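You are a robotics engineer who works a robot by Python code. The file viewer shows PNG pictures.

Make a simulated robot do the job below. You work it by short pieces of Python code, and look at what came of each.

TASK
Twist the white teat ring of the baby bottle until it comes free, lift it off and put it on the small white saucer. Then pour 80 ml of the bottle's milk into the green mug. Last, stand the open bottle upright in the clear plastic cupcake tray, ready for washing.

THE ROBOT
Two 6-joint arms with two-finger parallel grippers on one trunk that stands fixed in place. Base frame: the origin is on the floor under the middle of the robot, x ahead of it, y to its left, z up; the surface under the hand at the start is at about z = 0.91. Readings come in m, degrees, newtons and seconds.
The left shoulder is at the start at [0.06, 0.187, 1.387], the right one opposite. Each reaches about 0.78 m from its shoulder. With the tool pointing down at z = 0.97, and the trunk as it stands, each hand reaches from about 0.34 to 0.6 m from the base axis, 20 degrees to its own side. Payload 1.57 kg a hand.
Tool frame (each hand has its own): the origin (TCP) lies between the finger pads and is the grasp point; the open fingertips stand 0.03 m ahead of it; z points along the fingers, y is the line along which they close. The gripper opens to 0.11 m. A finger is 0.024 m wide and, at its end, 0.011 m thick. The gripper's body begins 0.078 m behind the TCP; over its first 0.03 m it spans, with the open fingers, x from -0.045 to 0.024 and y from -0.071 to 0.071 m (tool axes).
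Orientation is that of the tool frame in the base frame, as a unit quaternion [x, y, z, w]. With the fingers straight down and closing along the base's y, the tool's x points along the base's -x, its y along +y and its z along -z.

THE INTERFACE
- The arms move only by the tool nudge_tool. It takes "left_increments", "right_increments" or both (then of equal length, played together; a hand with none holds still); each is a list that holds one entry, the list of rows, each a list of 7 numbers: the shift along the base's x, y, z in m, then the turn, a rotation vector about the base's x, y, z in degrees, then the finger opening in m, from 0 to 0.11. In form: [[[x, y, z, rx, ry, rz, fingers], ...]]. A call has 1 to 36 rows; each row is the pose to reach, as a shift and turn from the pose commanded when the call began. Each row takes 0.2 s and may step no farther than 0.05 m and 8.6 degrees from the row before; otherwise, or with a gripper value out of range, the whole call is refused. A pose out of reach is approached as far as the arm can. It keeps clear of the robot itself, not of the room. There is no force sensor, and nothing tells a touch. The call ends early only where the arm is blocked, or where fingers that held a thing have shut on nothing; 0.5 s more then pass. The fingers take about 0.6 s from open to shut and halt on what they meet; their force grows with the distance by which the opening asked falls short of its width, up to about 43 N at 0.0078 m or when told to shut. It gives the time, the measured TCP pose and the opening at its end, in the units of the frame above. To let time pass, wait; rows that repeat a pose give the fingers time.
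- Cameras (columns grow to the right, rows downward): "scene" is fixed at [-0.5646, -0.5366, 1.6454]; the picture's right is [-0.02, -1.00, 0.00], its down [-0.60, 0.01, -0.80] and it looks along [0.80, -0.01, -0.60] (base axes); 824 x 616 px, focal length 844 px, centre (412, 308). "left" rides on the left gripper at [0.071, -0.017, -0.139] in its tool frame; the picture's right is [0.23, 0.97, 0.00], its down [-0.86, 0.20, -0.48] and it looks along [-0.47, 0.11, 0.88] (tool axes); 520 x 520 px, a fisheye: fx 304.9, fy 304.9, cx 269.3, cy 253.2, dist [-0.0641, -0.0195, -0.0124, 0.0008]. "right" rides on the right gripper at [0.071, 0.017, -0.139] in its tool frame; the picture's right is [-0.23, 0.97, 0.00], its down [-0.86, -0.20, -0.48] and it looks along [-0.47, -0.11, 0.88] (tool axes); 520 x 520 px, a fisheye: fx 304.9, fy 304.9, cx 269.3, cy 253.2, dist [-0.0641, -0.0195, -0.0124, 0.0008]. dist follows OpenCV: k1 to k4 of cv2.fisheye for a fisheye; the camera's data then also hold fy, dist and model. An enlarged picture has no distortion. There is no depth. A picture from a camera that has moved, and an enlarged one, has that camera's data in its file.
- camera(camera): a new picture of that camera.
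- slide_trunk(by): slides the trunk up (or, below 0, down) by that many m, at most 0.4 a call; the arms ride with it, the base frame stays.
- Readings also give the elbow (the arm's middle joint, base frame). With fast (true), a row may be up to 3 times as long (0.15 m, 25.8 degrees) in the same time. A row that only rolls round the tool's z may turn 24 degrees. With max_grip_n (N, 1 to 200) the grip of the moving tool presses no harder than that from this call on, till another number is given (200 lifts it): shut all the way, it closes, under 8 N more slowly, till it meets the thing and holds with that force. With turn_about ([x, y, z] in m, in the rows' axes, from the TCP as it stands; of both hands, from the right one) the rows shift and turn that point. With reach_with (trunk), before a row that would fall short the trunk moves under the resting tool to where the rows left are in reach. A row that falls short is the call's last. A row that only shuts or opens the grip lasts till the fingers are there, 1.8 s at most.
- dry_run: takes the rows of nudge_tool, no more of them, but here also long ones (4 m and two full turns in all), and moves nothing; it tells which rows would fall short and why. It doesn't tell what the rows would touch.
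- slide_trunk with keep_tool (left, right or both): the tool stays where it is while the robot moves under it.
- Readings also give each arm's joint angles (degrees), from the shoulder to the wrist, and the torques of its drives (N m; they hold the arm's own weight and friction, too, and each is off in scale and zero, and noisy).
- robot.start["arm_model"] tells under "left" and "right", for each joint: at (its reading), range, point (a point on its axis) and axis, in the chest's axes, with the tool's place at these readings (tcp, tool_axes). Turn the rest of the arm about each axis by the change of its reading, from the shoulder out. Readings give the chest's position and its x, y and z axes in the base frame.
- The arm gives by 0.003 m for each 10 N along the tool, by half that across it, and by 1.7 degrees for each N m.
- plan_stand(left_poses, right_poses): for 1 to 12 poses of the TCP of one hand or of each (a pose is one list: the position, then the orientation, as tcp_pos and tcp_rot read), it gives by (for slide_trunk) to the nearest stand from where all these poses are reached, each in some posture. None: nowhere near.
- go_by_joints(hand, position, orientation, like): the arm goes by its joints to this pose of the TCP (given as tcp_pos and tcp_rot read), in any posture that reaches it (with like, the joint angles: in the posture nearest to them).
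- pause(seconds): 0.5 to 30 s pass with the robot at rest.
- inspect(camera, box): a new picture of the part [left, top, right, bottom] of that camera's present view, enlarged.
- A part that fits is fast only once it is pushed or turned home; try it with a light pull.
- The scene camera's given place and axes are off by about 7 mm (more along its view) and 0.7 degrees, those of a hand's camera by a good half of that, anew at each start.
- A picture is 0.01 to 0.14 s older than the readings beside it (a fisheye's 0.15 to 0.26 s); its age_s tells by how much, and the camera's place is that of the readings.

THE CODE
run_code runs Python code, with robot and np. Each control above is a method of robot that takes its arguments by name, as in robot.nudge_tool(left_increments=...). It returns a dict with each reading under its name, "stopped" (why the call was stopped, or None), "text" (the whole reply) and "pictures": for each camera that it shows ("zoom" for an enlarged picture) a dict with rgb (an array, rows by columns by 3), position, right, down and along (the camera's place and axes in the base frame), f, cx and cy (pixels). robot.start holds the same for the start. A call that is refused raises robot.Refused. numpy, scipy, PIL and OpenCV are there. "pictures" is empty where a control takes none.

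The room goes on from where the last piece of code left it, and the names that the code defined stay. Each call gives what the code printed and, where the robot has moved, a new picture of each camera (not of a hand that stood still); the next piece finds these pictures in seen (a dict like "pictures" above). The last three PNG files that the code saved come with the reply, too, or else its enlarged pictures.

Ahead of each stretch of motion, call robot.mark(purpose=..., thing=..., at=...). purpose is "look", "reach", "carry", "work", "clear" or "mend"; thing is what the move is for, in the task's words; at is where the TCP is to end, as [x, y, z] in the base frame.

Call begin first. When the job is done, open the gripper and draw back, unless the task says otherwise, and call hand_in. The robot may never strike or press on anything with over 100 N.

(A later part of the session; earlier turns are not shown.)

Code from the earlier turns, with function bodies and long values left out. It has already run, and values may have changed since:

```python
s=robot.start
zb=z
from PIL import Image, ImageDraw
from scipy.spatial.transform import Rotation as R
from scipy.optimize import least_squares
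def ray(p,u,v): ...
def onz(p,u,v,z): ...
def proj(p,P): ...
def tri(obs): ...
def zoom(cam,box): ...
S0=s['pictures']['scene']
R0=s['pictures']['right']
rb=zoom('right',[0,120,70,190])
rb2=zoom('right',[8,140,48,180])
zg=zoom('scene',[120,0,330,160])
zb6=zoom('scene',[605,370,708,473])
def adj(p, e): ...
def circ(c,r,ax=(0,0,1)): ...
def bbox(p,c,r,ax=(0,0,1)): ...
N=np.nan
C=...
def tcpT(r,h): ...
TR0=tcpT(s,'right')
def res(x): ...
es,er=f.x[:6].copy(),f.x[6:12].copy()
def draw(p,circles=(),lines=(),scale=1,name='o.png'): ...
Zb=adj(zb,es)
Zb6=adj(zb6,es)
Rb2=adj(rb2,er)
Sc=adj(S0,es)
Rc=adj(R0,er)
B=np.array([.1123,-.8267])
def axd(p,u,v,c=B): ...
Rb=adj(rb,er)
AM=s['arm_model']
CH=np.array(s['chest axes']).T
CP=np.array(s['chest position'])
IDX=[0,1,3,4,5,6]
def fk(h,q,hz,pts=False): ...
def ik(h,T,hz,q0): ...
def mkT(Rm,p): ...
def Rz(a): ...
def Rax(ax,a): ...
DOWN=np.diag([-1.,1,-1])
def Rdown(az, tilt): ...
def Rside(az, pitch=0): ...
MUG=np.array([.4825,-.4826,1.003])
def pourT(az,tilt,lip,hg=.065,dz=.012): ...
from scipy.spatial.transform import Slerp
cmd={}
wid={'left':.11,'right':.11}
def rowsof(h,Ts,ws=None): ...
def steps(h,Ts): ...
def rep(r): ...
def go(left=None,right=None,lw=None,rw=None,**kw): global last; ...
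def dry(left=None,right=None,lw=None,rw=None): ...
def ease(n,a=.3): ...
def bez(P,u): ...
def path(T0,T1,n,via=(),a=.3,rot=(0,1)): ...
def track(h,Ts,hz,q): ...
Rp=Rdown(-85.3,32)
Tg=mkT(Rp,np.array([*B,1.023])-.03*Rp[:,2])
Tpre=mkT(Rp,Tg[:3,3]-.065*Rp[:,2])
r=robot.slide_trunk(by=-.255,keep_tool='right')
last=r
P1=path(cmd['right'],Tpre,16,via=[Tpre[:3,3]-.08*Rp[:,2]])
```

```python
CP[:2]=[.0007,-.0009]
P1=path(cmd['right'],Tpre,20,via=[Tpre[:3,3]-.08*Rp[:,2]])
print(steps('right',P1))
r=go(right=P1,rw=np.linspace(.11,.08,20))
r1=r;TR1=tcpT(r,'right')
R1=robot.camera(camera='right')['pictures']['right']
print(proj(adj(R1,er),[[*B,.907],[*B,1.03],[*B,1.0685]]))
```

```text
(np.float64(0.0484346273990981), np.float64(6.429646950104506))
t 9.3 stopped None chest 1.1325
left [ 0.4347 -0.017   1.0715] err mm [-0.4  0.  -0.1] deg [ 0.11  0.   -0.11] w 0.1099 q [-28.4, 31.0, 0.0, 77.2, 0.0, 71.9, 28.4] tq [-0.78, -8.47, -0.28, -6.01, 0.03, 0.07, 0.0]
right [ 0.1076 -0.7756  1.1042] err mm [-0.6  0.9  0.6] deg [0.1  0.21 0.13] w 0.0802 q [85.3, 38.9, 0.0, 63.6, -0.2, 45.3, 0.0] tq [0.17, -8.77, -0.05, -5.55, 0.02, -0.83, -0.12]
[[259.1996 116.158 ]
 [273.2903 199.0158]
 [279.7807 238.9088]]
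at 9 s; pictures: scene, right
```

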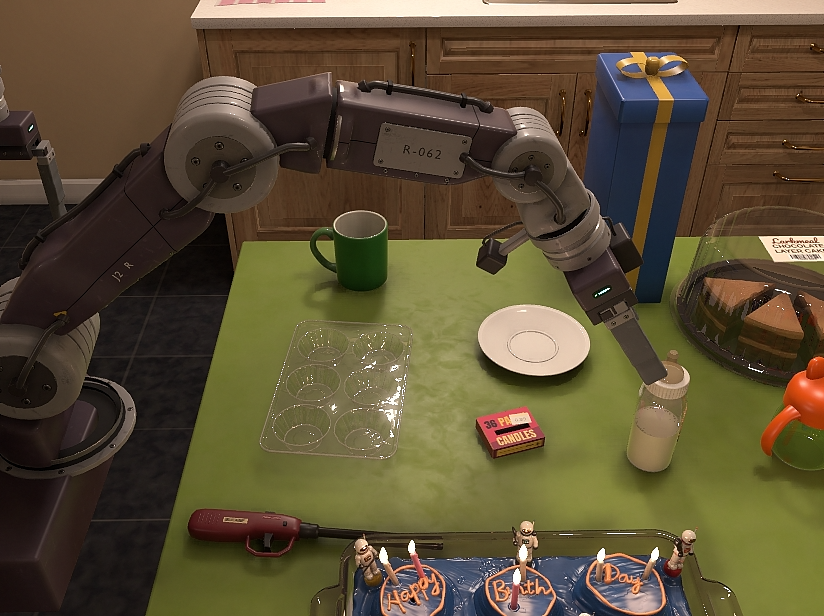

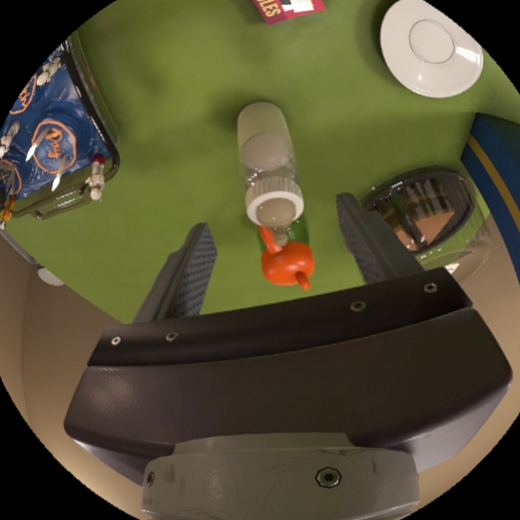

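```python
r1b=zoom('right',[195,98,345,248]);r1s=zoom('right',[385,0,485,100]);z1g=zoom('scene',[560,260,720,420])
```

```text
at 9 s; pictures: 020_zoom.png, 021_zoom.png, 022_zoom.png
```

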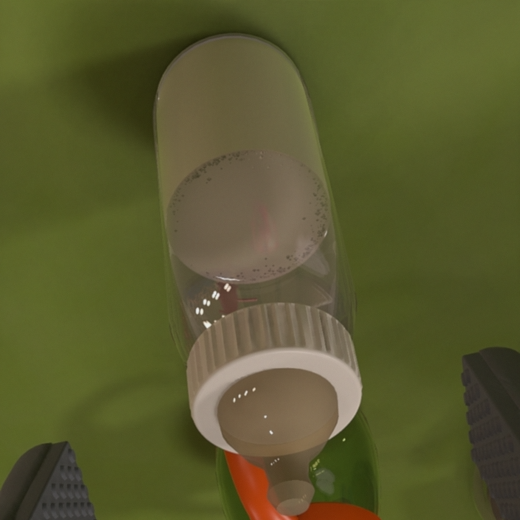

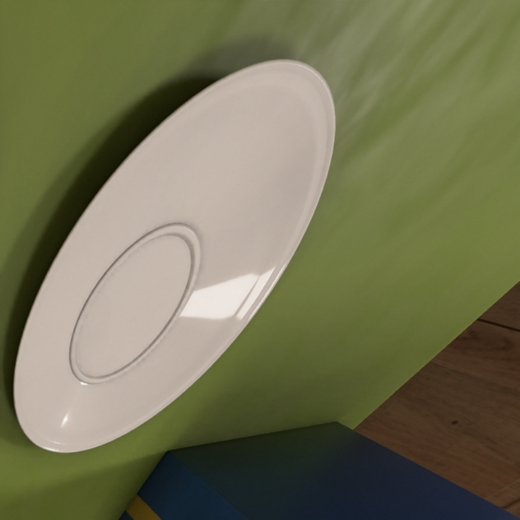

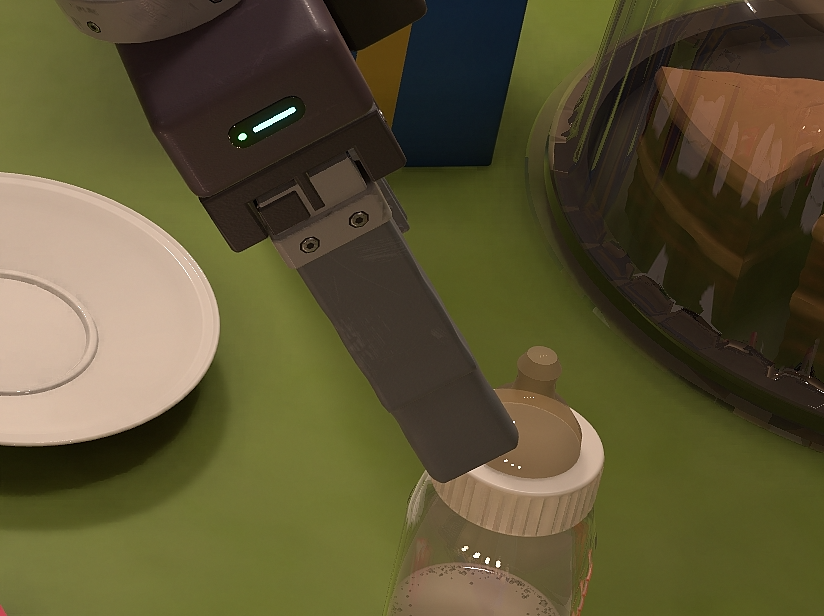

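```python
C['ringtop'][1].append(('r',r1b,[191,362,349,N]))
C['milk'][1].append(('r',r1b,[167,328,151,283]))
C['saucer'][1].append(('r',r1s,[13,336,59,453]))
C['saucer_in'][1].append(('r',r1s,[N,202,223,N]))
C['ringbot']=([*B,1.022,.023],[('s',zb6,[341,N,N,176]),('r',r1b,[187,N,303,N]),('r',rb2,[N,199,N,N])])
names=list(C)
def pid(p):return tuple(np.round(p['position'],3))
def fitall():
    views=sorted({pid(p) for n in names for cam,p,bb in C[n][1] if cam!='s'})
    nv=len(views);o=18+6*nv
    def res(x):
        E={'s':x[:6],'r':x[6:12],'l':x[12:18]}
        out=[E['s'][:3]/np.array([.005,.005,.01]),E['s'][3:]/np.radians(.5)]
        for k in 'rl':out+=[E[k][:3]/.003,E[k][3:]/np.radians(.3)]
        V={v:x[18+6*j:24+6*j] for j,v in enumerate(views)}
        for v in V.values():out+=[v[:3]/.0007,v[3:]/np.radians(.12)]
        for i,n in enumerate(names):
            c=x[o+4*i:o+4+4*i]
            for cam,p,bb in C[n][1]:
                d=bbox(adj(p,E[cam]+(0 if cam=='s' else V[pid(p)])),c[:3],c[3])-np.array(bb);out.append(d[~np.isnan(d)]/1.0)
        for cam,p,P,uv,sg in PTS: out.append((proj(adj(p,E[cam]),P).mean(0)-np.array(uv))/sg)
        return np.concatenate(out)
    f=least_squares(res,np.concatenate([np.zeros(o)]+[C[n][0] for n in names]),x_scale=1e-3)
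    sd=np.sqrt(np.diag(np.linalg.inv(f.jac.T@f.jac)))
    print(f.cost,len(f.fun),np.abs(f.fun).max());
    for k in range(3):print(f.x[6*k:6*k+3],np.degrees(f.x[6*k+3:6*k+6]))
    F={}
    for i,n in enumerate(names):F[n]=f.x[o+4*i:o+4+4*i];print(n,F[n],sd[o+4*i:o+4+4*i])
    print(np.round(f.fun[-2*len(PTS):],1))
    return f.x[:6],f.x[6:12],f.x[12:18],F
def tp(T,P):return np.atleast_2d(P)@T[:3,:3].T+T[:3,3]
PTS=[('s',zg,tp(TR0,[[.010,.062,.03],[.010,-.062,.03]]),[(221+662)/2,574],5),
     ('s',z1g,tp(TR1,[[0,-.051,.03]]),[479,463],5),
     ('r',r1b,tp(TR1,[[.010,.041,.03],[.010,-.041,.03]]),[(65+464)/2,(442+354)/2],5)]
es,er,el,F=fitall()
```

```text
27.09901745628388 155 1.614356123692744
[-0.0007 -0.0033 -0.0013] [-0.1846  0.368   0.0648]
[-0.0026  0.0016 -0.0033] [ 0.1114 -0.195  -0.3863]
[-0. -0.  0.] [ 0. -0. -0.]
saucer [ 0.3089 -0.7197  0.929   0.0749] [0.0013 0.0013 0.0015 0.0003]
saucer_in [ 0.3088 -0.7197  0.9159  0.0346] [0.0013 0.0013 0.0016 0.0002]
mug [ 0.4816 -0.4843  1.0044  0.0383] [0.0018 0.0013 0.0017 0.0002]
cupNL [ 0.1497 -0.4225  0.9322  0.0341] [0.0011 0.0009 0.0017 0.0002]
cupNR [ 0.1417 -0.4951  0.9321  0.0343] [0.001  0.0009 0.0016 0.0002]
cupML [ 0.2235 -0.4306  0.9317  0.0342] [0.0012 0.0009 0.0017 0.0002]
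cupMR [ 0.215  -0.5034  0.9324  0.0343] [0.0011 0.0009 0.0016 0.0002]
cupFL [ 0.2977 -0.4388  0.9319  0.0343] [0.0014 0.001  0.0017 0.0002]
cupFR [ 0.2891 -0.5118  0.9323  0.0343] [0.0013 0.001  0.0017 0.0002]
botNL [ 0.1501 -0.4228  0.9088  0.0229] [0.0011 0.0009 0.0017 0.0002]
botNR [ 0.142  -0.495   0.9092  0.0229] [0.0011 0.0009 0.0016 0.0002]
ringtop [ 0.1116 -0.8288  1.0392  0.0226] [0.001  0.0012 0.0012 0.0001]
milk [ 0.1114 -0.8292  0.9677  0.0248] [0.0011 0.0013 0.0014 0.0001]
ringbot [ 0.1115 -0.829   1.0237  0.0226] [0.0012 0.0016 0.0013 0.0008]
[-0.1 -0.4 -0.4  0.6 -0.1  0.9]
at 9 s; pictures: none, as the robot has not moved
```

```python
B=np.array([.1115,-.829]);ZT=.909
Tg=mkT(Rp,np.array([*B,1.0252])-.03*Rp[:,2]-np.array([-.0005,.0006,.0004]))
P=path(cmd['right'],Tg,6,a=.4)
r=go(right=P+[Tg],rw=[.08,.078,.074,.07,.066,.066,0],max_grip_n=30)
z=zoom('scene',[590,330,730,480]);z=zoom('right',[195,110,365,280])
```

```text
t 11.9 stopped None chest 1.1325
left [ 0.4347 -0.0171  1.0714] err mm [-0.4 -0.1 -0.2] deg [ 0.11  0.   -0.11] w 0.1099 q [-28.4, 30.9, 0.0, 77.2, 0.0, 71.9, 28.3] tq [-0.63, -8.49, -0.19, -6.06, 0.03, 0.06, -0.01]
right [ 0.1099 -0.8128  1.0524] err mm [-0.8  1.   2.2] deg [ 0.14 -0.12  0.14] w 0.0441 q [85.6, 51.6, 0.0, 51.7, 0.4, 44.9, -0.6] tq [-0.28, -9.49, -0.01, -6.08, -0.05, -0.77, -0.02]
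at 12 s; pictures: scene, right, 024_zoom.png, 025_zoom.png
```

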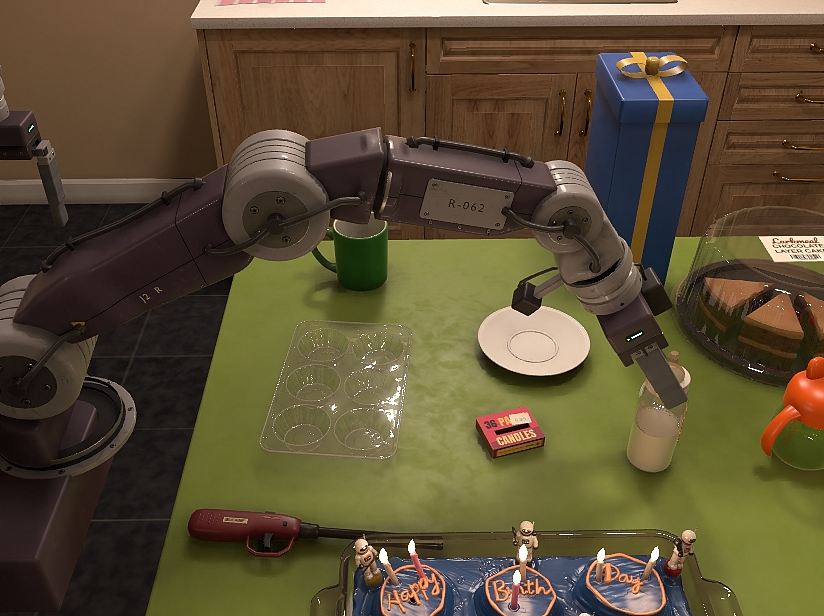

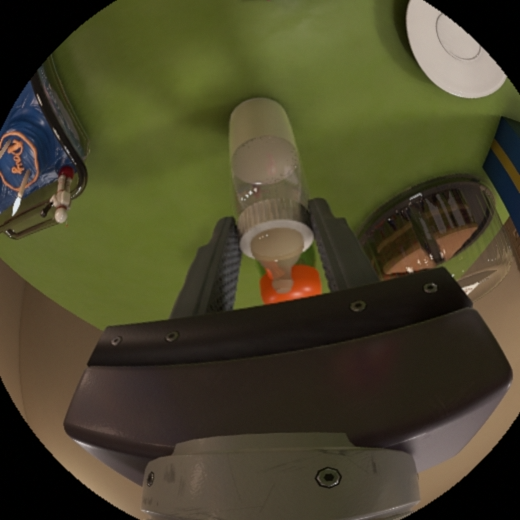

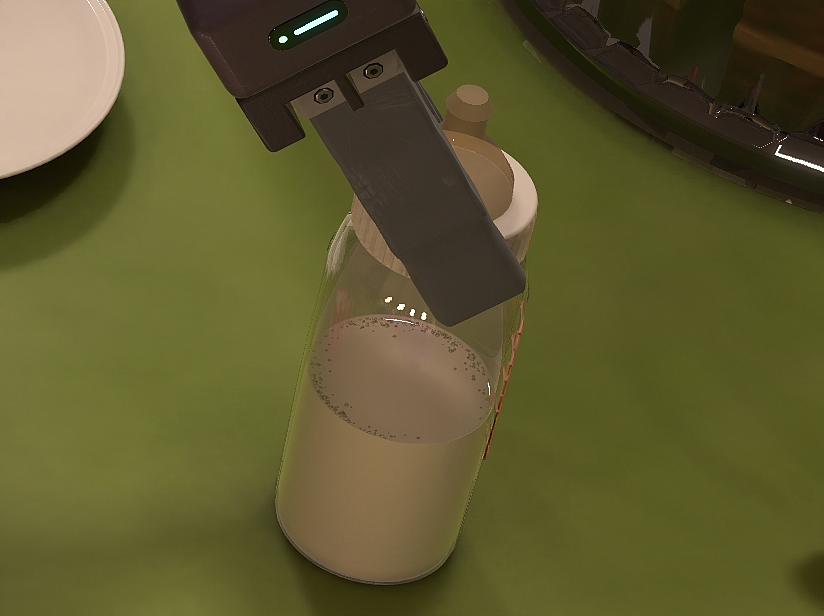

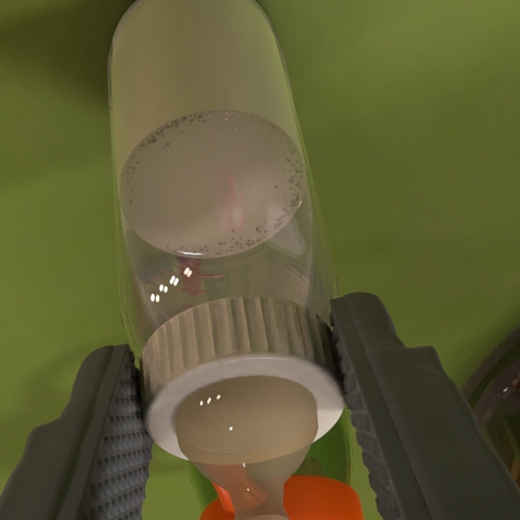

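```python
TRg=tcpT(last,'right')
Tb0=mkT(np.eye(3),[*B,ZT])
G=np.linalg.inv(TRg)@Tb0  # bottle in right tool
H=np.array([.355,-.465,.965]);HG=.07
TbH=mkT(Rz(42),H);TrH=TbH@np.linalg.inv(G)
n=24
p0=cmd['right'][:3,3]
PR=path(cmd['right'],TrH,n,via=[p0+[0,0,.05],p0+[0.01,0.03,.085],TrH[:3,3]+[-.04,-.14,.01]],rot=(.15,1))
RL=Rside(-85);TlG=mkT(RL,H+[0,0,HG]-.012*RL[:,2]);TlP=mkT(RL,TlG[:3,3]-.075*RL[:,2])
PL=path(cmd['left'],TlP,n,via=[TlP[:3,3]-.16*RL[:,2]+[0.03,0,.02]],a=.25,rot=(0,.95))
print(steps('right',PR),steps('left',PL))
print(track('left',PL,1.1325,last['left_joint angles']));print(track('right',PR,1.1325,last['right_joint angles'])[::3])
print(np.array([(T@G)[:3,3] for T in PR])[::2])
dry(left=PL,right=PR)
```

```text
(np.float64(0.04109319079051363), np.float64(2.951144860888761)) (np.float64(0.022636133323434622), np.float64(7.188744667634218))
[[-28.6  31.7   0.   75.8   0.3  72.6  28.8   0. ]
 [-28.6  32.2   0.   75.1   1.5  73.   29.2   0. ]
 [-28.6  33.    0.   73.9   3.8  73.9  30.3   0. ]
 [-28.5  34.2   0.   72.4   7.4  74.9  31.8   0. ]
 [-28.4  35.7   0.   70.9  12.1  75.7  33.9   0. ]
 [-28.2  37.2   0.   70.   17.7  75.9  36.3   0. ]
 [-28.1  38.5   0.   70.   23.8  75.3  38.5   0. ]
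 [-28.1  39.6   0.   70.9  30.   73.8  40.3   0. ]
 [-28.2  40.5   0.   72.6  36.5  71.7  41.3   0. ]
 [-28.4  41.3   0.   74.9  43.4  69.3  41.6   0. ]
 [-28.9  42.1   0.   77.7  50.8  66.6  40.9   0. ]
 [-29.6  43.    0.   80.8  58.9  64.1  39.4   0. ]
 [-30.6  44.1   0.   83.9  67.7  61.9  37.    0. ]
 [-32.   45.4   0.   86.8  77.2  60.4  33.7   0. ]
 [-33.7  47.    0.   89.5  87.3  59.6  30.    0. ]
 [-35.8  48.9   0.   91.8  97.9  59.9  26.1   0. ]
 [-38.4  51.2   0.   93.4 108.6  61.1  22.5   0. ]
 [-41.4  53.8   0.   94.2 119.2  63.1  19.5   0. ]
 [-44.6  56.6   0.   94.1 129.   65.4  17.7   0. ]
 [-47.6  59.1   0.   93.3 137.2  67.5  16.9   0. ]
 [-49.4  60.7   0.   91.6 141.   67.8  17.    0. ]
 [-50.1  61.4   0.   89.9 141.5  66.8  17.4   0. ]
 [-50.4  61.8   0.   89.  141.7  66.3  17.6   0. ]
 [-50.5  61.9   0.   88.8 141.8  66.2  17.6   0. ]]
[[ 85.3  52.8   0.   49.8   0.   45.4  -0.    0. ]
 [ 85.3  52.3   0.   48.3  -0.   47.4   0.    0. ]
 [ 85.1  48.7   0.   49.9   1.7  49.5  -3.1   0. ]
 [ 83.7  39.    0.   63.1   7.2  46.5 -13.4   0. ]
 [ 78.2  26.3   0.   82.7  10.9  40.3 -19.6   0. ]
 [ 67.3  13.6   0.  101.9  10.8  33.5 -18.5   0. ]
 [ 52.7   4.1   0.  115.9   5.4  28.4  -8.7   0. ]
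 [ 44.5  -0.1   0.  121.7   1.2  26.5  -1.7   0. ]]
[[ 0.1119 -0.8303  0.9074]
 [ 0.112  -0.8301  0.9129]
 [ 0.1131 -0.8281  0.9255]
 [ 0.1198 -0.8191  0.9426]
 [ 0.1371 -0.7976  0.958 ]
 [ 0.1652 -0.7628  0.9685]
 [ 0.2034 -0.7146  0.9741]
 [ 0.2485 -0.6547  0.9753]
 [ 0.2951 -0.5863  0.973 ]
 [ 0.3312 -0.5231  0.9691]
 [ 0.3491 -0.4825  0.9662]
 [ 0.3546 -0.4664  0.9651]]
every row is in reach
at 12 s; pictures: scene
```

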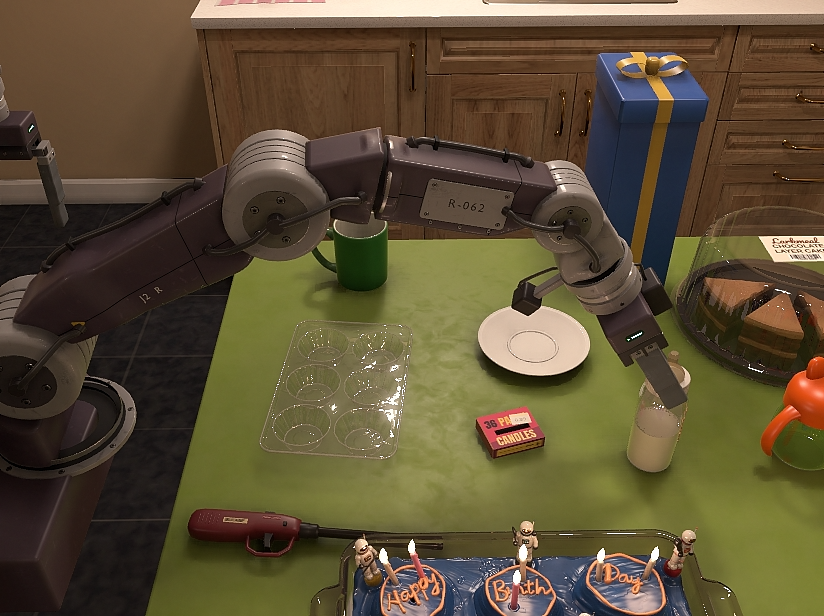

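```python
robot.mark(purpose='carry',thing='baby bottle',at=TrH[:3,3].tolist())
r=go(left=PL,right=PR,lw=np.linspace(.11,.085,n),rw=0)
r2=r;TR2=tcpT(r,'right');TL2=tcpT(r,'left')
print(TR2@G)
```

```text
t 17.9 stopped None chest 1.1325
left [ 0.3459 -0.3755  1.0347] err mm [-1.5  2.8 -0.3] deg [0.11 0.12 0.16] w 0.0852 q [-50.5, 61.0, 0.0, 90.6, 142.0, 66.9, 17.0] tq [-0.6, -10.71, -0.27, -4.94, 0.27, 0.95, -0.04]
right [ 0.3432 -0.4521  1.1092] err mm [0.2 1.9 0.8] deg [-0.01  0.21 -0.16] w 0.0441 q [42.8, -1.6, 0.0, 122.9, -0.7, 26.8, 0.9] tq [-0.02, -4.01, -0.1, -5.98, -0.03, -1.12, -0.06]
[[ 0.745  -0.667   0.0036  0.3547]
 [ 0.667   0.745   0.0001 -0.4631]
 [-0.0028  0.0023  1.      0.9658]
 [ 0.      0.      0.      1.    ]]
at 18 s; pictures: scene, right, left
```

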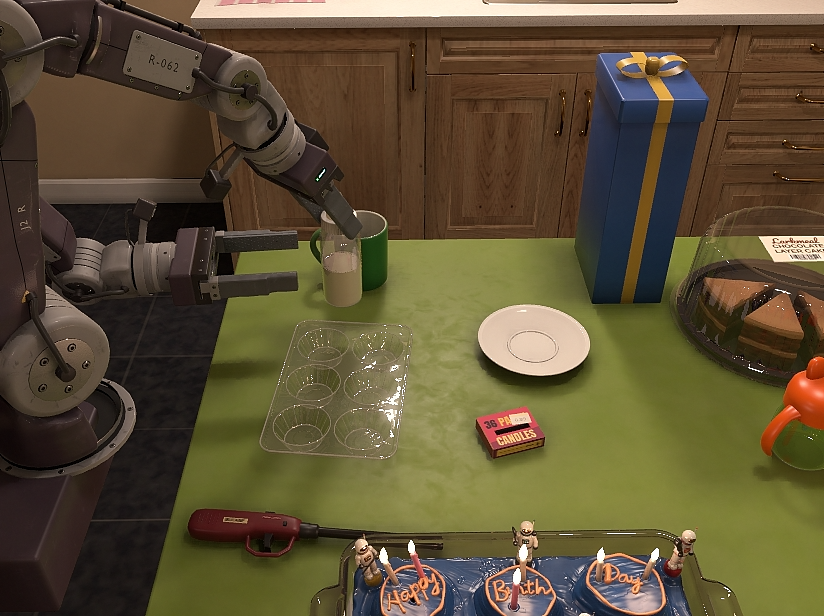

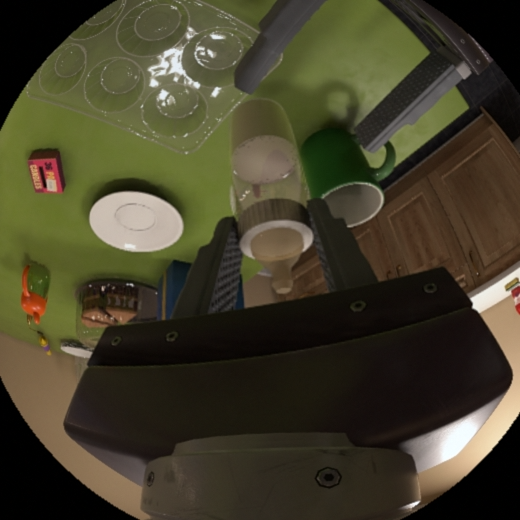

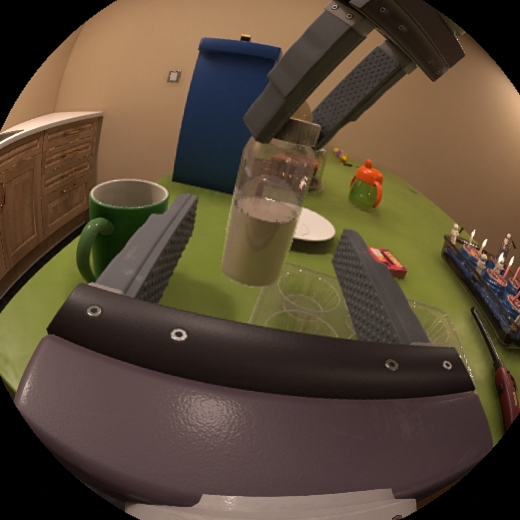

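```python
l2b=zoom('left',[175,110,355,290]);l2t=zoom('left',[225,110,335,220]);l2l=zoom('left',[208,182,318,292])
print(l2b['age_s'])
```

```text
0.255
at 18 s; pictures: 031_zoom.png, 032_zoom.png, 033_zoom.png
```

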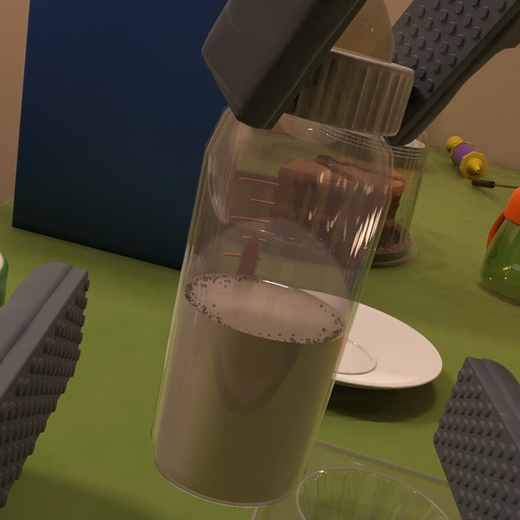

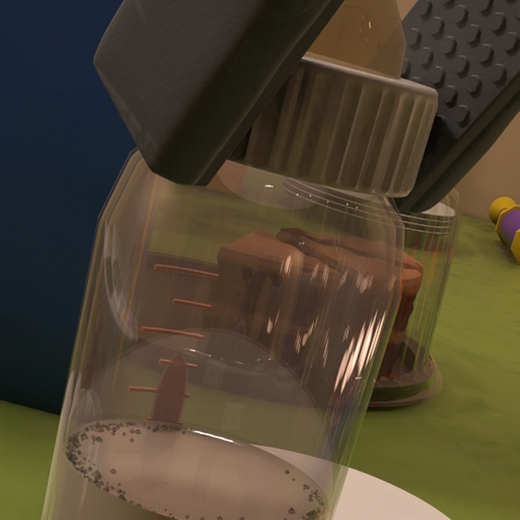

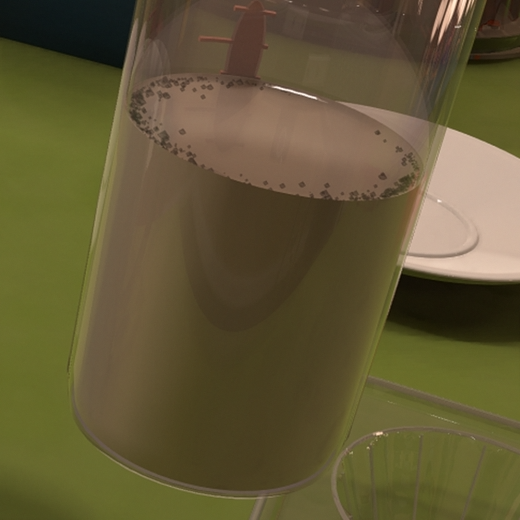

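```python
l2m=zoom('left',[75,160,185,270]);r2m=zoom('right',[290,120,400,230]);z2b=zoom('scene',[270,200,400,312])
```

```text
at 18 s; pictures: 034_zoom.png, 035_zoom.png, 036_zoom.png
```

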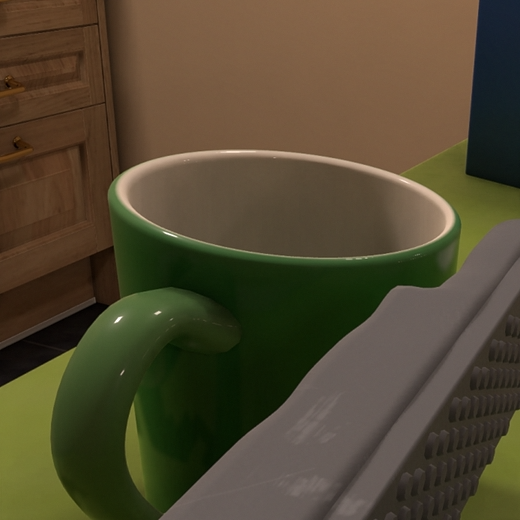

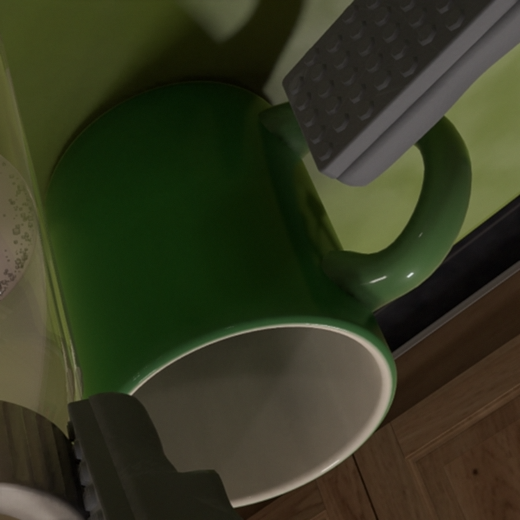

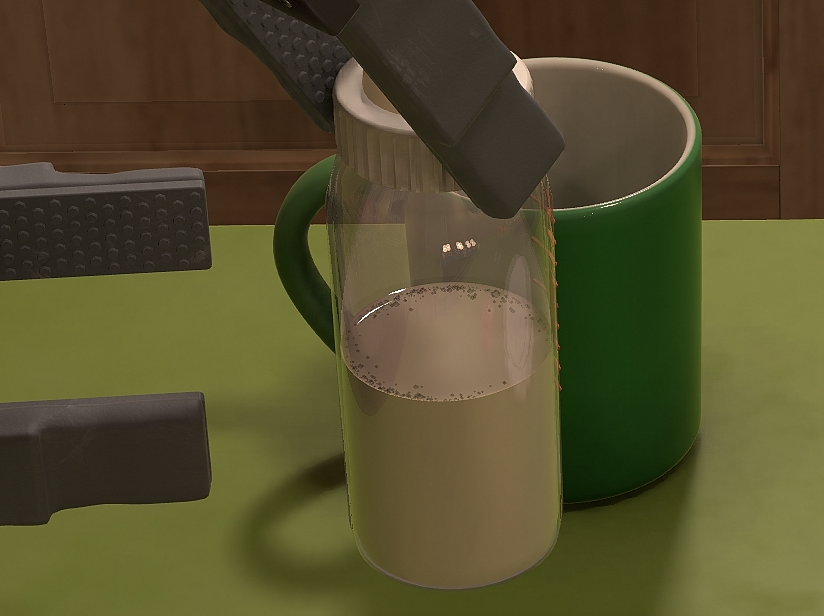

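```python
C['mug'][1].extend([('l',l2m,[115,454,150,259]),('r',r2m,[N,392,323,N])])
C['milk2']=([.355,-.463,1.024,.025],[('l',l2l,[129,421,73,201]),('s',z2b,[341,554,282,402])])
l2s=zoom('left',[270,200,370,300]);r2b=zoom('right',[195,90,365,260])
names=list(C)
PTS+= [('l',l2b,tp(TL2,[[.010,.0436,.03],[.010,-.0436,.03]]),[(87+468)/2,(269+357)/2],5)]
es,er,el,F=fitall()
Tb2=TR2@G
cs=[(tp(Tb2,[0,0,h])[0],rr,Tb2[:3,2]) for h,rr in ((0,.024),(.0587,.0248),(.1147,.0226),(.1302,.0226))]
draw(adj(l2b,el),cs,scale=2)
Image.fromarray(l2s['rgb']).save('a.png');Image.fromarray(r2b['rgb']).save('b.png')
```

```text
39.99768458961851 183 2.2843249632194746
[ 0.0007 -0.0029 -0.0017] [-0.1588  0.255   0.0256]
[-0.0024  0.0011 -0.0039] [ 0.1224 -0.0964 -0.4535]
[-0.0019 -0.0016  0.0069] [-0.0575  0.4351 -0.2607]
saucer [ 0.3093 -0.7191  0.9289  0.0749] [0.001  0.0012 0.0011 0.0002]
saucer_in [ 0.3092 -0.719   0.9158  0.0346] [0.001  0.0012 0.0011 0.0002]
mug [ 0.4817 -0.4833  1.0046  0.0385] [0.0013 0.0012 0.0011 0.0002]
cupNL [ 0.1494 -0.4221  0.9322  0.0341] [0.0009 0.0008 0.0013 0.0002]
cupNR [ 0.1416 -0.4947  0.9321  0.0343] [0.0009 0.0008 0.0012 0.0002]
cupML [ 0.2233 -0.43    0.9318  0.0342] [0.001  0.0009 0.0013 0.0002]
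cupMR [ 0.2149 -0.5029  0.9325  0.0343] [0.001  0.0009 0.0012 0.0002]
cupFL [ 0.2975 -0.438   0.932   0.0343] [0.0012 0.0009 0.0013 0.0002]
cupFR [ 0.289  -0.5111  0.9324  0.0343] [0.0011 0.0009 0.0012 0.0002]
botNL [ 0.1498 -0.4223  0.9089  0.0229] [0.001  0.0008 0.0013 0.0002]
botNR [ 0.1418 -0.4945  0.9092  0.0229] [0.0009 0.0008 0.0012 0.0002]
ringtop [ 0.112  -0.8287  1.039   0.0226] [0.0009 0.0011 0.001  0.0001]
milk [ 0.1119 -0.829   0.9674  0.0248] [0.0009 0.0011 0.0011 0.0001]
ringbot [ 0.1119 -0.8288  1.0235  0.0226] [0.0011 0.0014 0.0011 0.0008]
milk2 [ 0.3528 -0.4637  1.0258  0.0251] [0.0009 0.0009 0.001  0.0001]
[ 0.3 -0.4 -0.3  0.6 -0.5  1.5 -0.3  0.7]
at 18 s; pictures: o.png, a.png, b.png
```

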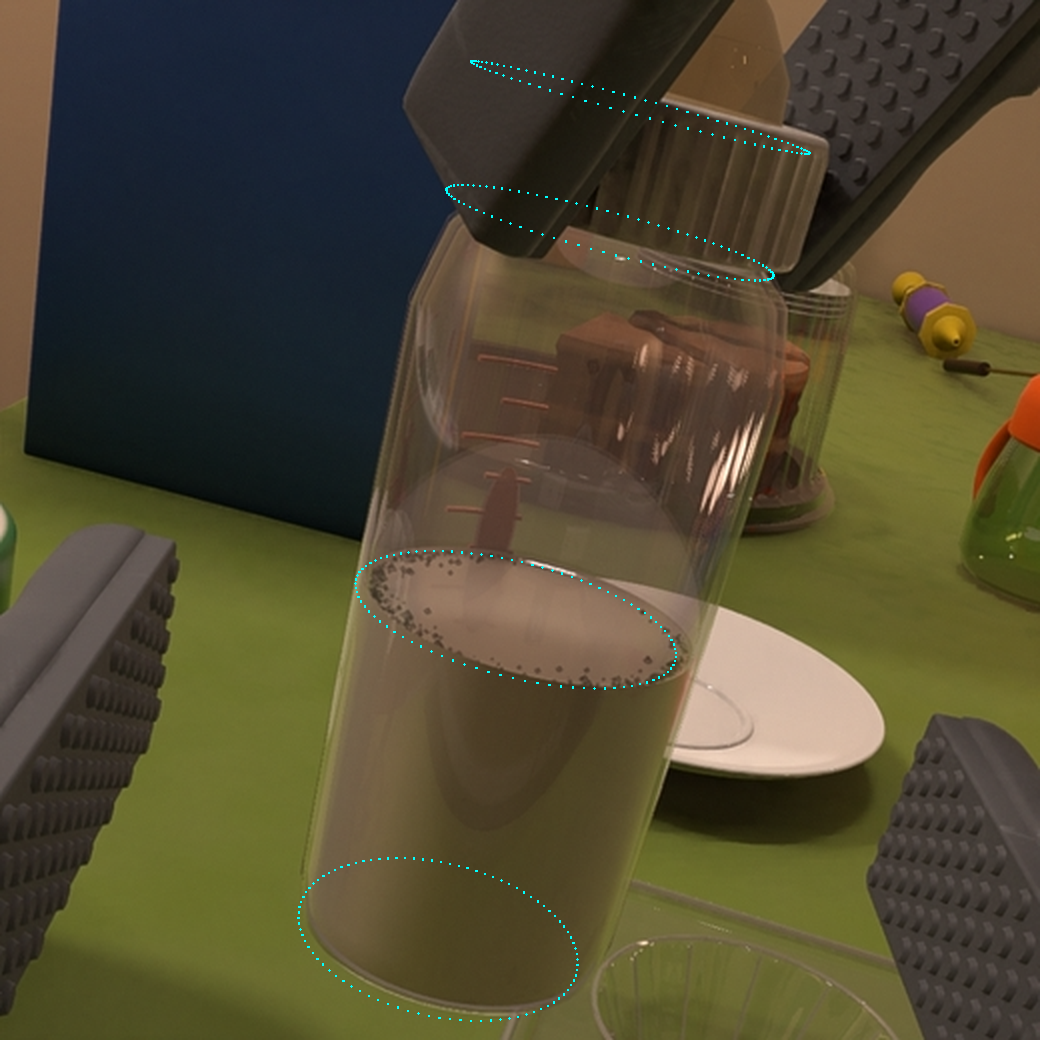

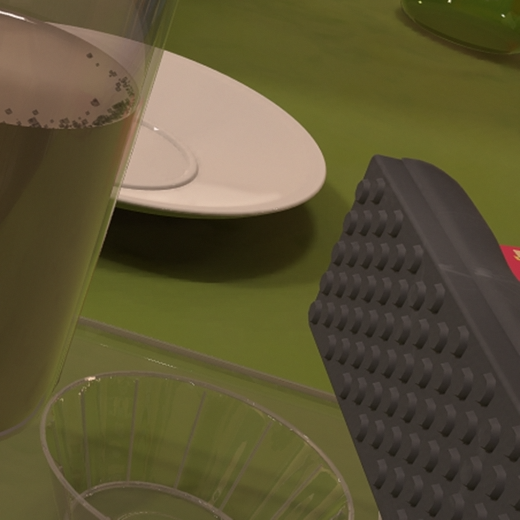

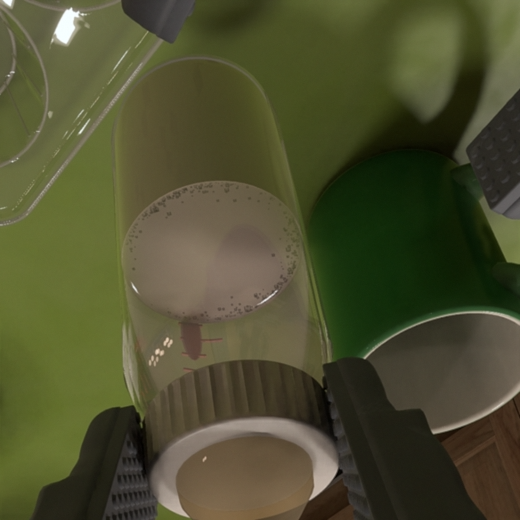

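```python
Hm=np.array([.3530,-.4637,.9673])
eL=np.array([-.0012,.002,-.0002])
TlG=mkT(RL,Hm+[0,0,HG]-.012*RL[:,2]-eL)
robot.mark(purpose='reach',thing='baby bottle',at=TlG[:3,3].tolist())
P=path(cmd['left'],TlG,6,a=.4)
r=go(left=P+[TlG],lw=[.085,.085,.08,.076,.072,.072,0],max_grip_n=38)
r3=r;TR3=tcpT(r,'right');TL3=tcpT(r,'left')
l3b=zoom('left',[175,85,385,295]);z3b=zoom('scene',[270,200,400,312])
print(TR3@G)
```

```text
t 20.5 stopped None chest 1.1325
left [ 0.3523 -0.4527  1.0373] err mm [-0.9  1.  -0.2] deg [ 0.   -0.11  0.27] w 0.0512 q [-55.7, 70.6, 0.0, 65.4, 142.3, 52.8, 25.0] tq [-1.29, -11.21, -0.19, -6.51, 0.32, 0.87, -0.01]
right [ 0.3431 -0.452   1.1092] err mm [0.1 2.  0.8] deg [-0.03  0.25 -0.02] w 0.0441 q [42.8, -1.6, 0.0, 122.8, -0.8, 27.0, 1.0] tq [0.34, -3.66, 0.0, -6.57, 0.1, -1.28, -0.13]
[[ 0.7433 -0.6689  0.0044  0.3545]
 [ 0.6689  0.7434  0.0004 -0.463 ]
 [-0.0035  0.0026  1.      0.9658]
 [ 0.      0.      0.      1.    ]]
at 21 s; pictures: scene, left, 040_zoom.png, 041_zoom.png
```

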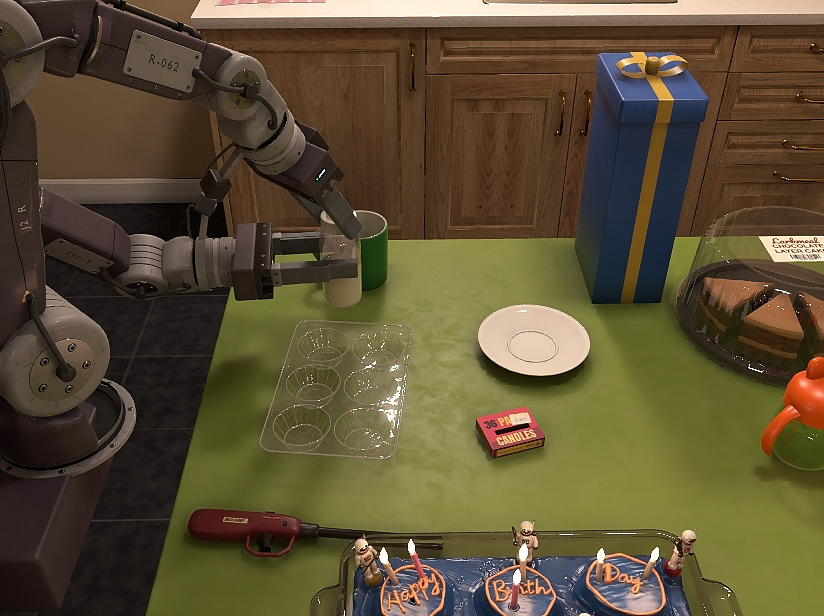

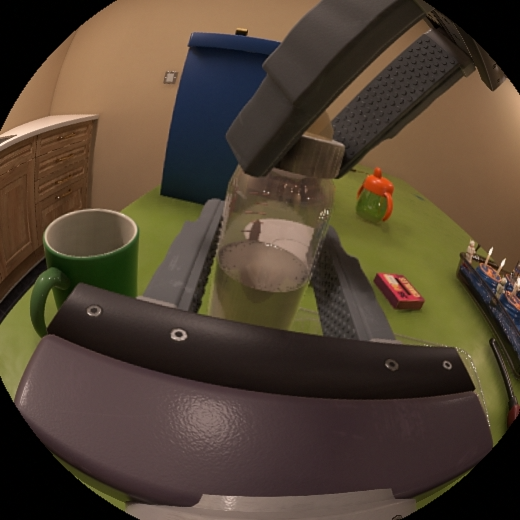

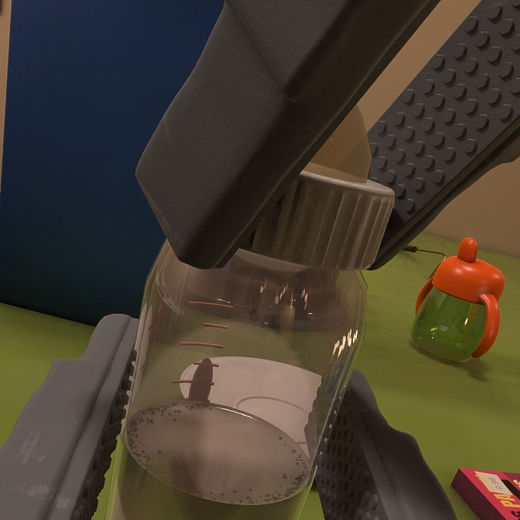

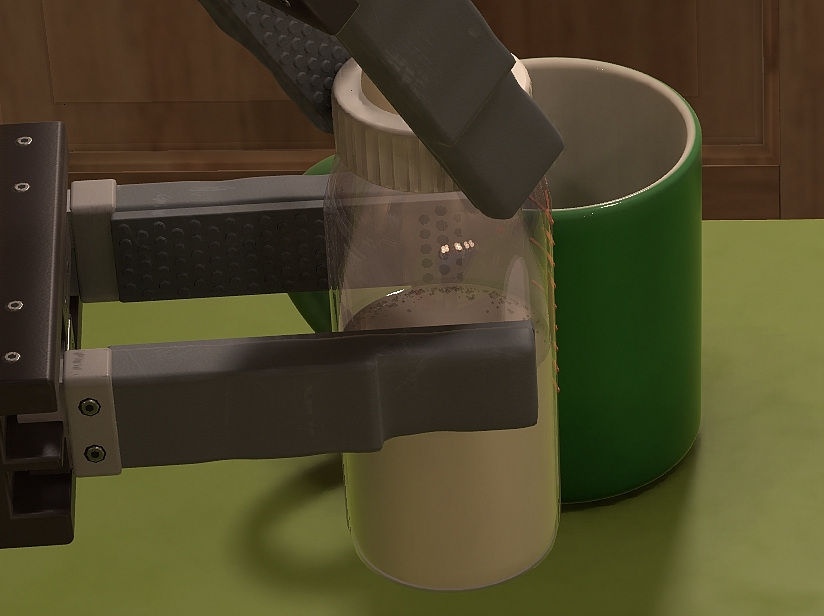

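```python
RC=np.array([.3537,-.4633]);ZR=.9673+.1147  # ring's lower edge
tip0=tp(cmd['right'],[0,0,.03])[0];tip1=np.array([RC[0],RC[1]-.001,ZR+.0005])
tilts=[32,31,27,20,13,6.5,2,0,0,0,0,0,0,0,0]
yaws=[0,0,1,3,7,12.5,19.5,27.7,44,67,91,114,137,156,165]
yaws=[0,0,1,3,7,12.5,19.5,27.7,44,66,89,112,135,155,165]
P=[]
for t,y in zip(tilts,yaws):
    Rm=Rdown(-43.3-y,t);u=1-t/32;P.append(mkT(Rm,tip0*(1-u)+tip1*u-.03*Rm[:,2]))
print(track('right',P,1.1325,last['right_joint angles'])[[0,7,-1]])
robot.mark(purpose='reach',thing='white teat ring',at=P[-1][:3,3].tolist())
r=go(right=P,rw=.072)
r4=r;TR4=tcpT(r,'right');TL4=tcpT(r,'left')
l4b=zoom('left',[175,85,385,295]);z4b=zoom('scene',[270,170,400,312]);r4b=zoom('right',[180,130,370,320])
```

```text
[[ 43.3  -0.7   0.  122.6  -0.   26.1   0.    0. ]
 [ 43.3  25.2   0.   77.2   0.   77.5  27.7   0. ]
 [ 43.3  25.2   0.   77.3   0.   77.5 165.    0. ]]
t 23.9 stopped None chest 1.1338
left [ 0.3523 -0.4529  1.0368] err mm [-0.9  0.8 -0.7] deg [0.11 0.   0.04] w 0.0514 q [-55.7, 70.6, 0.0, 65.5, 142.3, 52.8, 25.0] tq [-0.69, -12.09, -0.34, -7.07, 0.44, 1.1, -0.01]
right [ 0.3544 -0.4644  1.1122] err mm [ 0.7 -0.1 -0.3] deg [ 0.14  0.08 -0.08] w 0.0717 q [43.0, 24.2, 0.0, 78.4, 0.0, 77.4, 165.4] tq [-0.49, -6.65, -0.07, -5.22, 0.06, 0.17, -0.09]
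at 24 s; pictures: scene, right, left, 044_zoom.png, 045_zoom.png, 046_zoom.png
```

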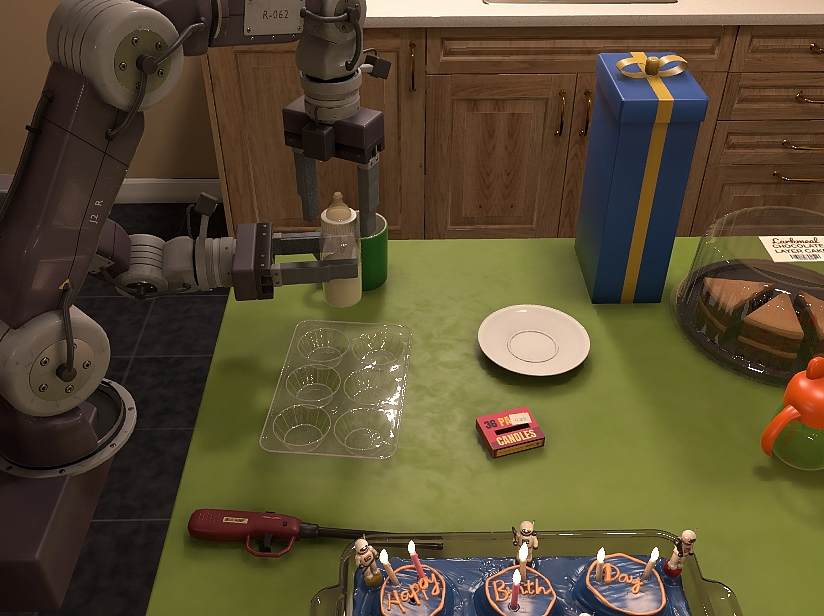

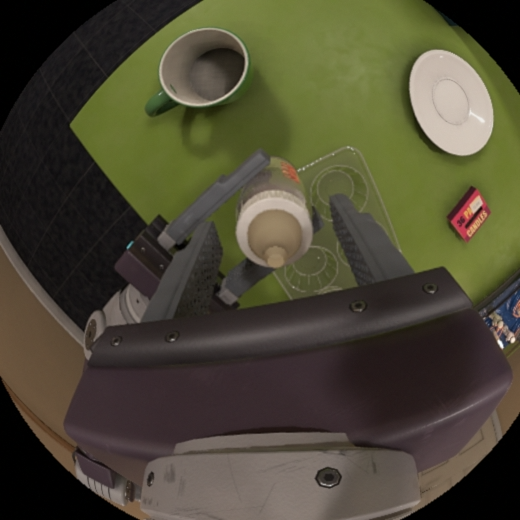

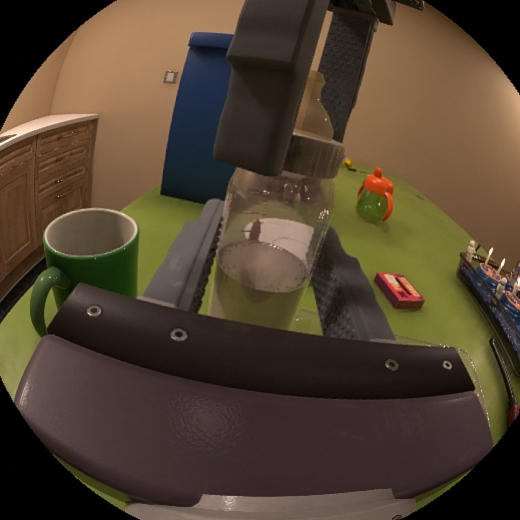

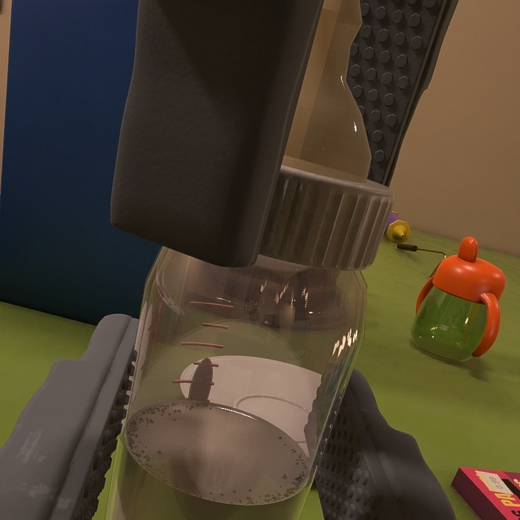

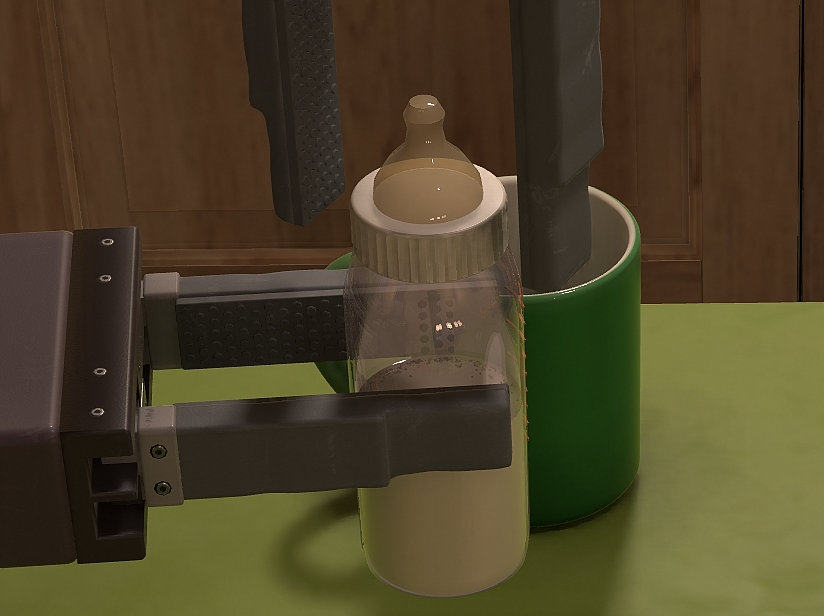

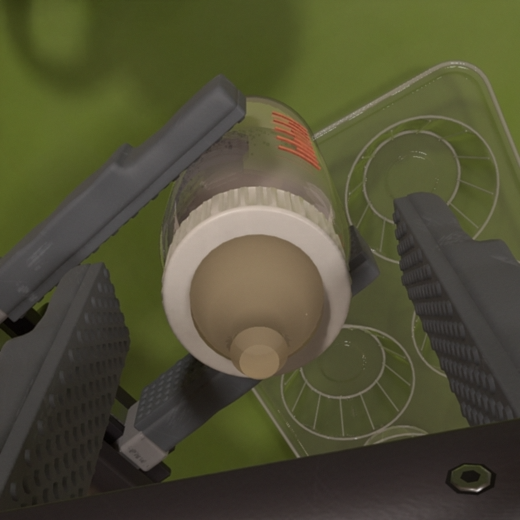

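```python
r4m=zoom('right',[155,20,255,120]);r4s=zoom('right',[400,45,500,160]);l4m=zoom('left',[40,190,145,295])
C['ringtop2']=([.354,-.463,1.097,.0226],[('r',r4b,[163,351,206,N]),('s',z4b,[350,508,N,238])])
C['cupFR'][1].append(('r',r4b,[346,498,115,N]));C['cupFL'][1].append(('r',r4b,[281,414,324,439]))
names=list(C)
es,er,el,F=fitall()
print('teat top',tri([(adj(r4b,er),259,361),(adj(z4b,es),423,102)]))
print('tips mid',proj(adj(r4b,er),tp(TR4,[[.010,.037,.03],[.010,-.037,.03]])),proj(adj(z4b,es),tp(TR4,[[.011,.037,.03],[-.011,.037,.03],[.011,-.037,.03],[-.011,-.037,.03]])))
```

```text
1361.5855613312576 202 17.94028421418801
[ 0.016  -0.0115  0.0085] [-0.7268 -0.8272  1.0415]
[-0.0121 -0.0016 -0.004 ] [ 0.9909  0.9426 -0.2423]
[ 0.0009 -0.0015  0.008 ] [ 0.1786  1.1426 -0.4881]
saucer [ 0.2995 -0.7089  0.9311  0.0731] [0.0007 0.0007 0.001  0.0002]
saucer_in [ 0.2994 -0.7088  0.918   0.0338] [0.0007 0.0008 0.0011 0.0001]
mug [ 0.4683 -0.4788  1.0092  0.0376] [0.0009 0.0007 0.001  0.0001]
cupNL [ 0.1409 -0.4188  0.944   0.0334] [0.0007 0.0006 0.0011 0.0002]
cupNR [ 0.1338 -0.49    0.9419  0.0335] [0.0007 0.0006 0.0011 0.0002]
cupML [ 0.213  -0.4262  0.9429  0.0334] [0.0008 0.0006 0.0011 0.0002]
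cupMR [ 0.2055 -0.4976  0.9415  0.0335] [0.0007 0.0006 0.0011 0.0002]
cupFL [ 0.2677 -0.4343  0.9602  0.0312] [0.0006 0.0006 0.001  0.0002]
cupFR [ 0.2936 -0.506   0.9257  0.0352] [0.0006 0.0006 0.0011 0.0002]
botNL [ 0.1411 -0.4185  0.9211  0.0224] [0.0007 0.0006 0.0011 0.0002]
botNR [ 0.1338 -0.4893  0.9194  0.0224] [0.0007 0.0006 0.0011 0.0002]
ringtop [ 0.1076 -0.8201  1.0377  0.022 ] [0.0008 0.0009 0.001  0.0001]
milk [ 0.1073 -0.8191  0.9675  0.0242] [0.0008 0.0009 0.001  0.0001]
ringbot [ 0.1072 -0.8195  1.0227  0.0217] [0.001  0.0013 0.001  0.0008]
milk2 [ 0.3446 -0.4607  1.0302  0.0246] [0.0008 0.0005 0.0009 0.0001]
ringtop2 [ 0.3659 -0.4613  1.0874  0.0229] [0.0007 0.0005 0.0009 0.0001]
[-1.5  0.8  4.3 -1.4  5.4  7.1 -4.7  1. ]
teat top (array([ 0.3607, -0.4615,  1.1223]), [np.float64(0.0004030800381000909), np.float64(0.00040308003810005615)])
tips mid [[421.5737 225.1623]
 [128.2696 287.2654]] [[570.2648 244.1067]
 [531.9492 281.538 ]
 [353.3941 186.0454]
 [312.9784 221.6722]]
at 24 s; pictures: 048_zoom.png, 049_zoom.png, 050_zoom.png
```

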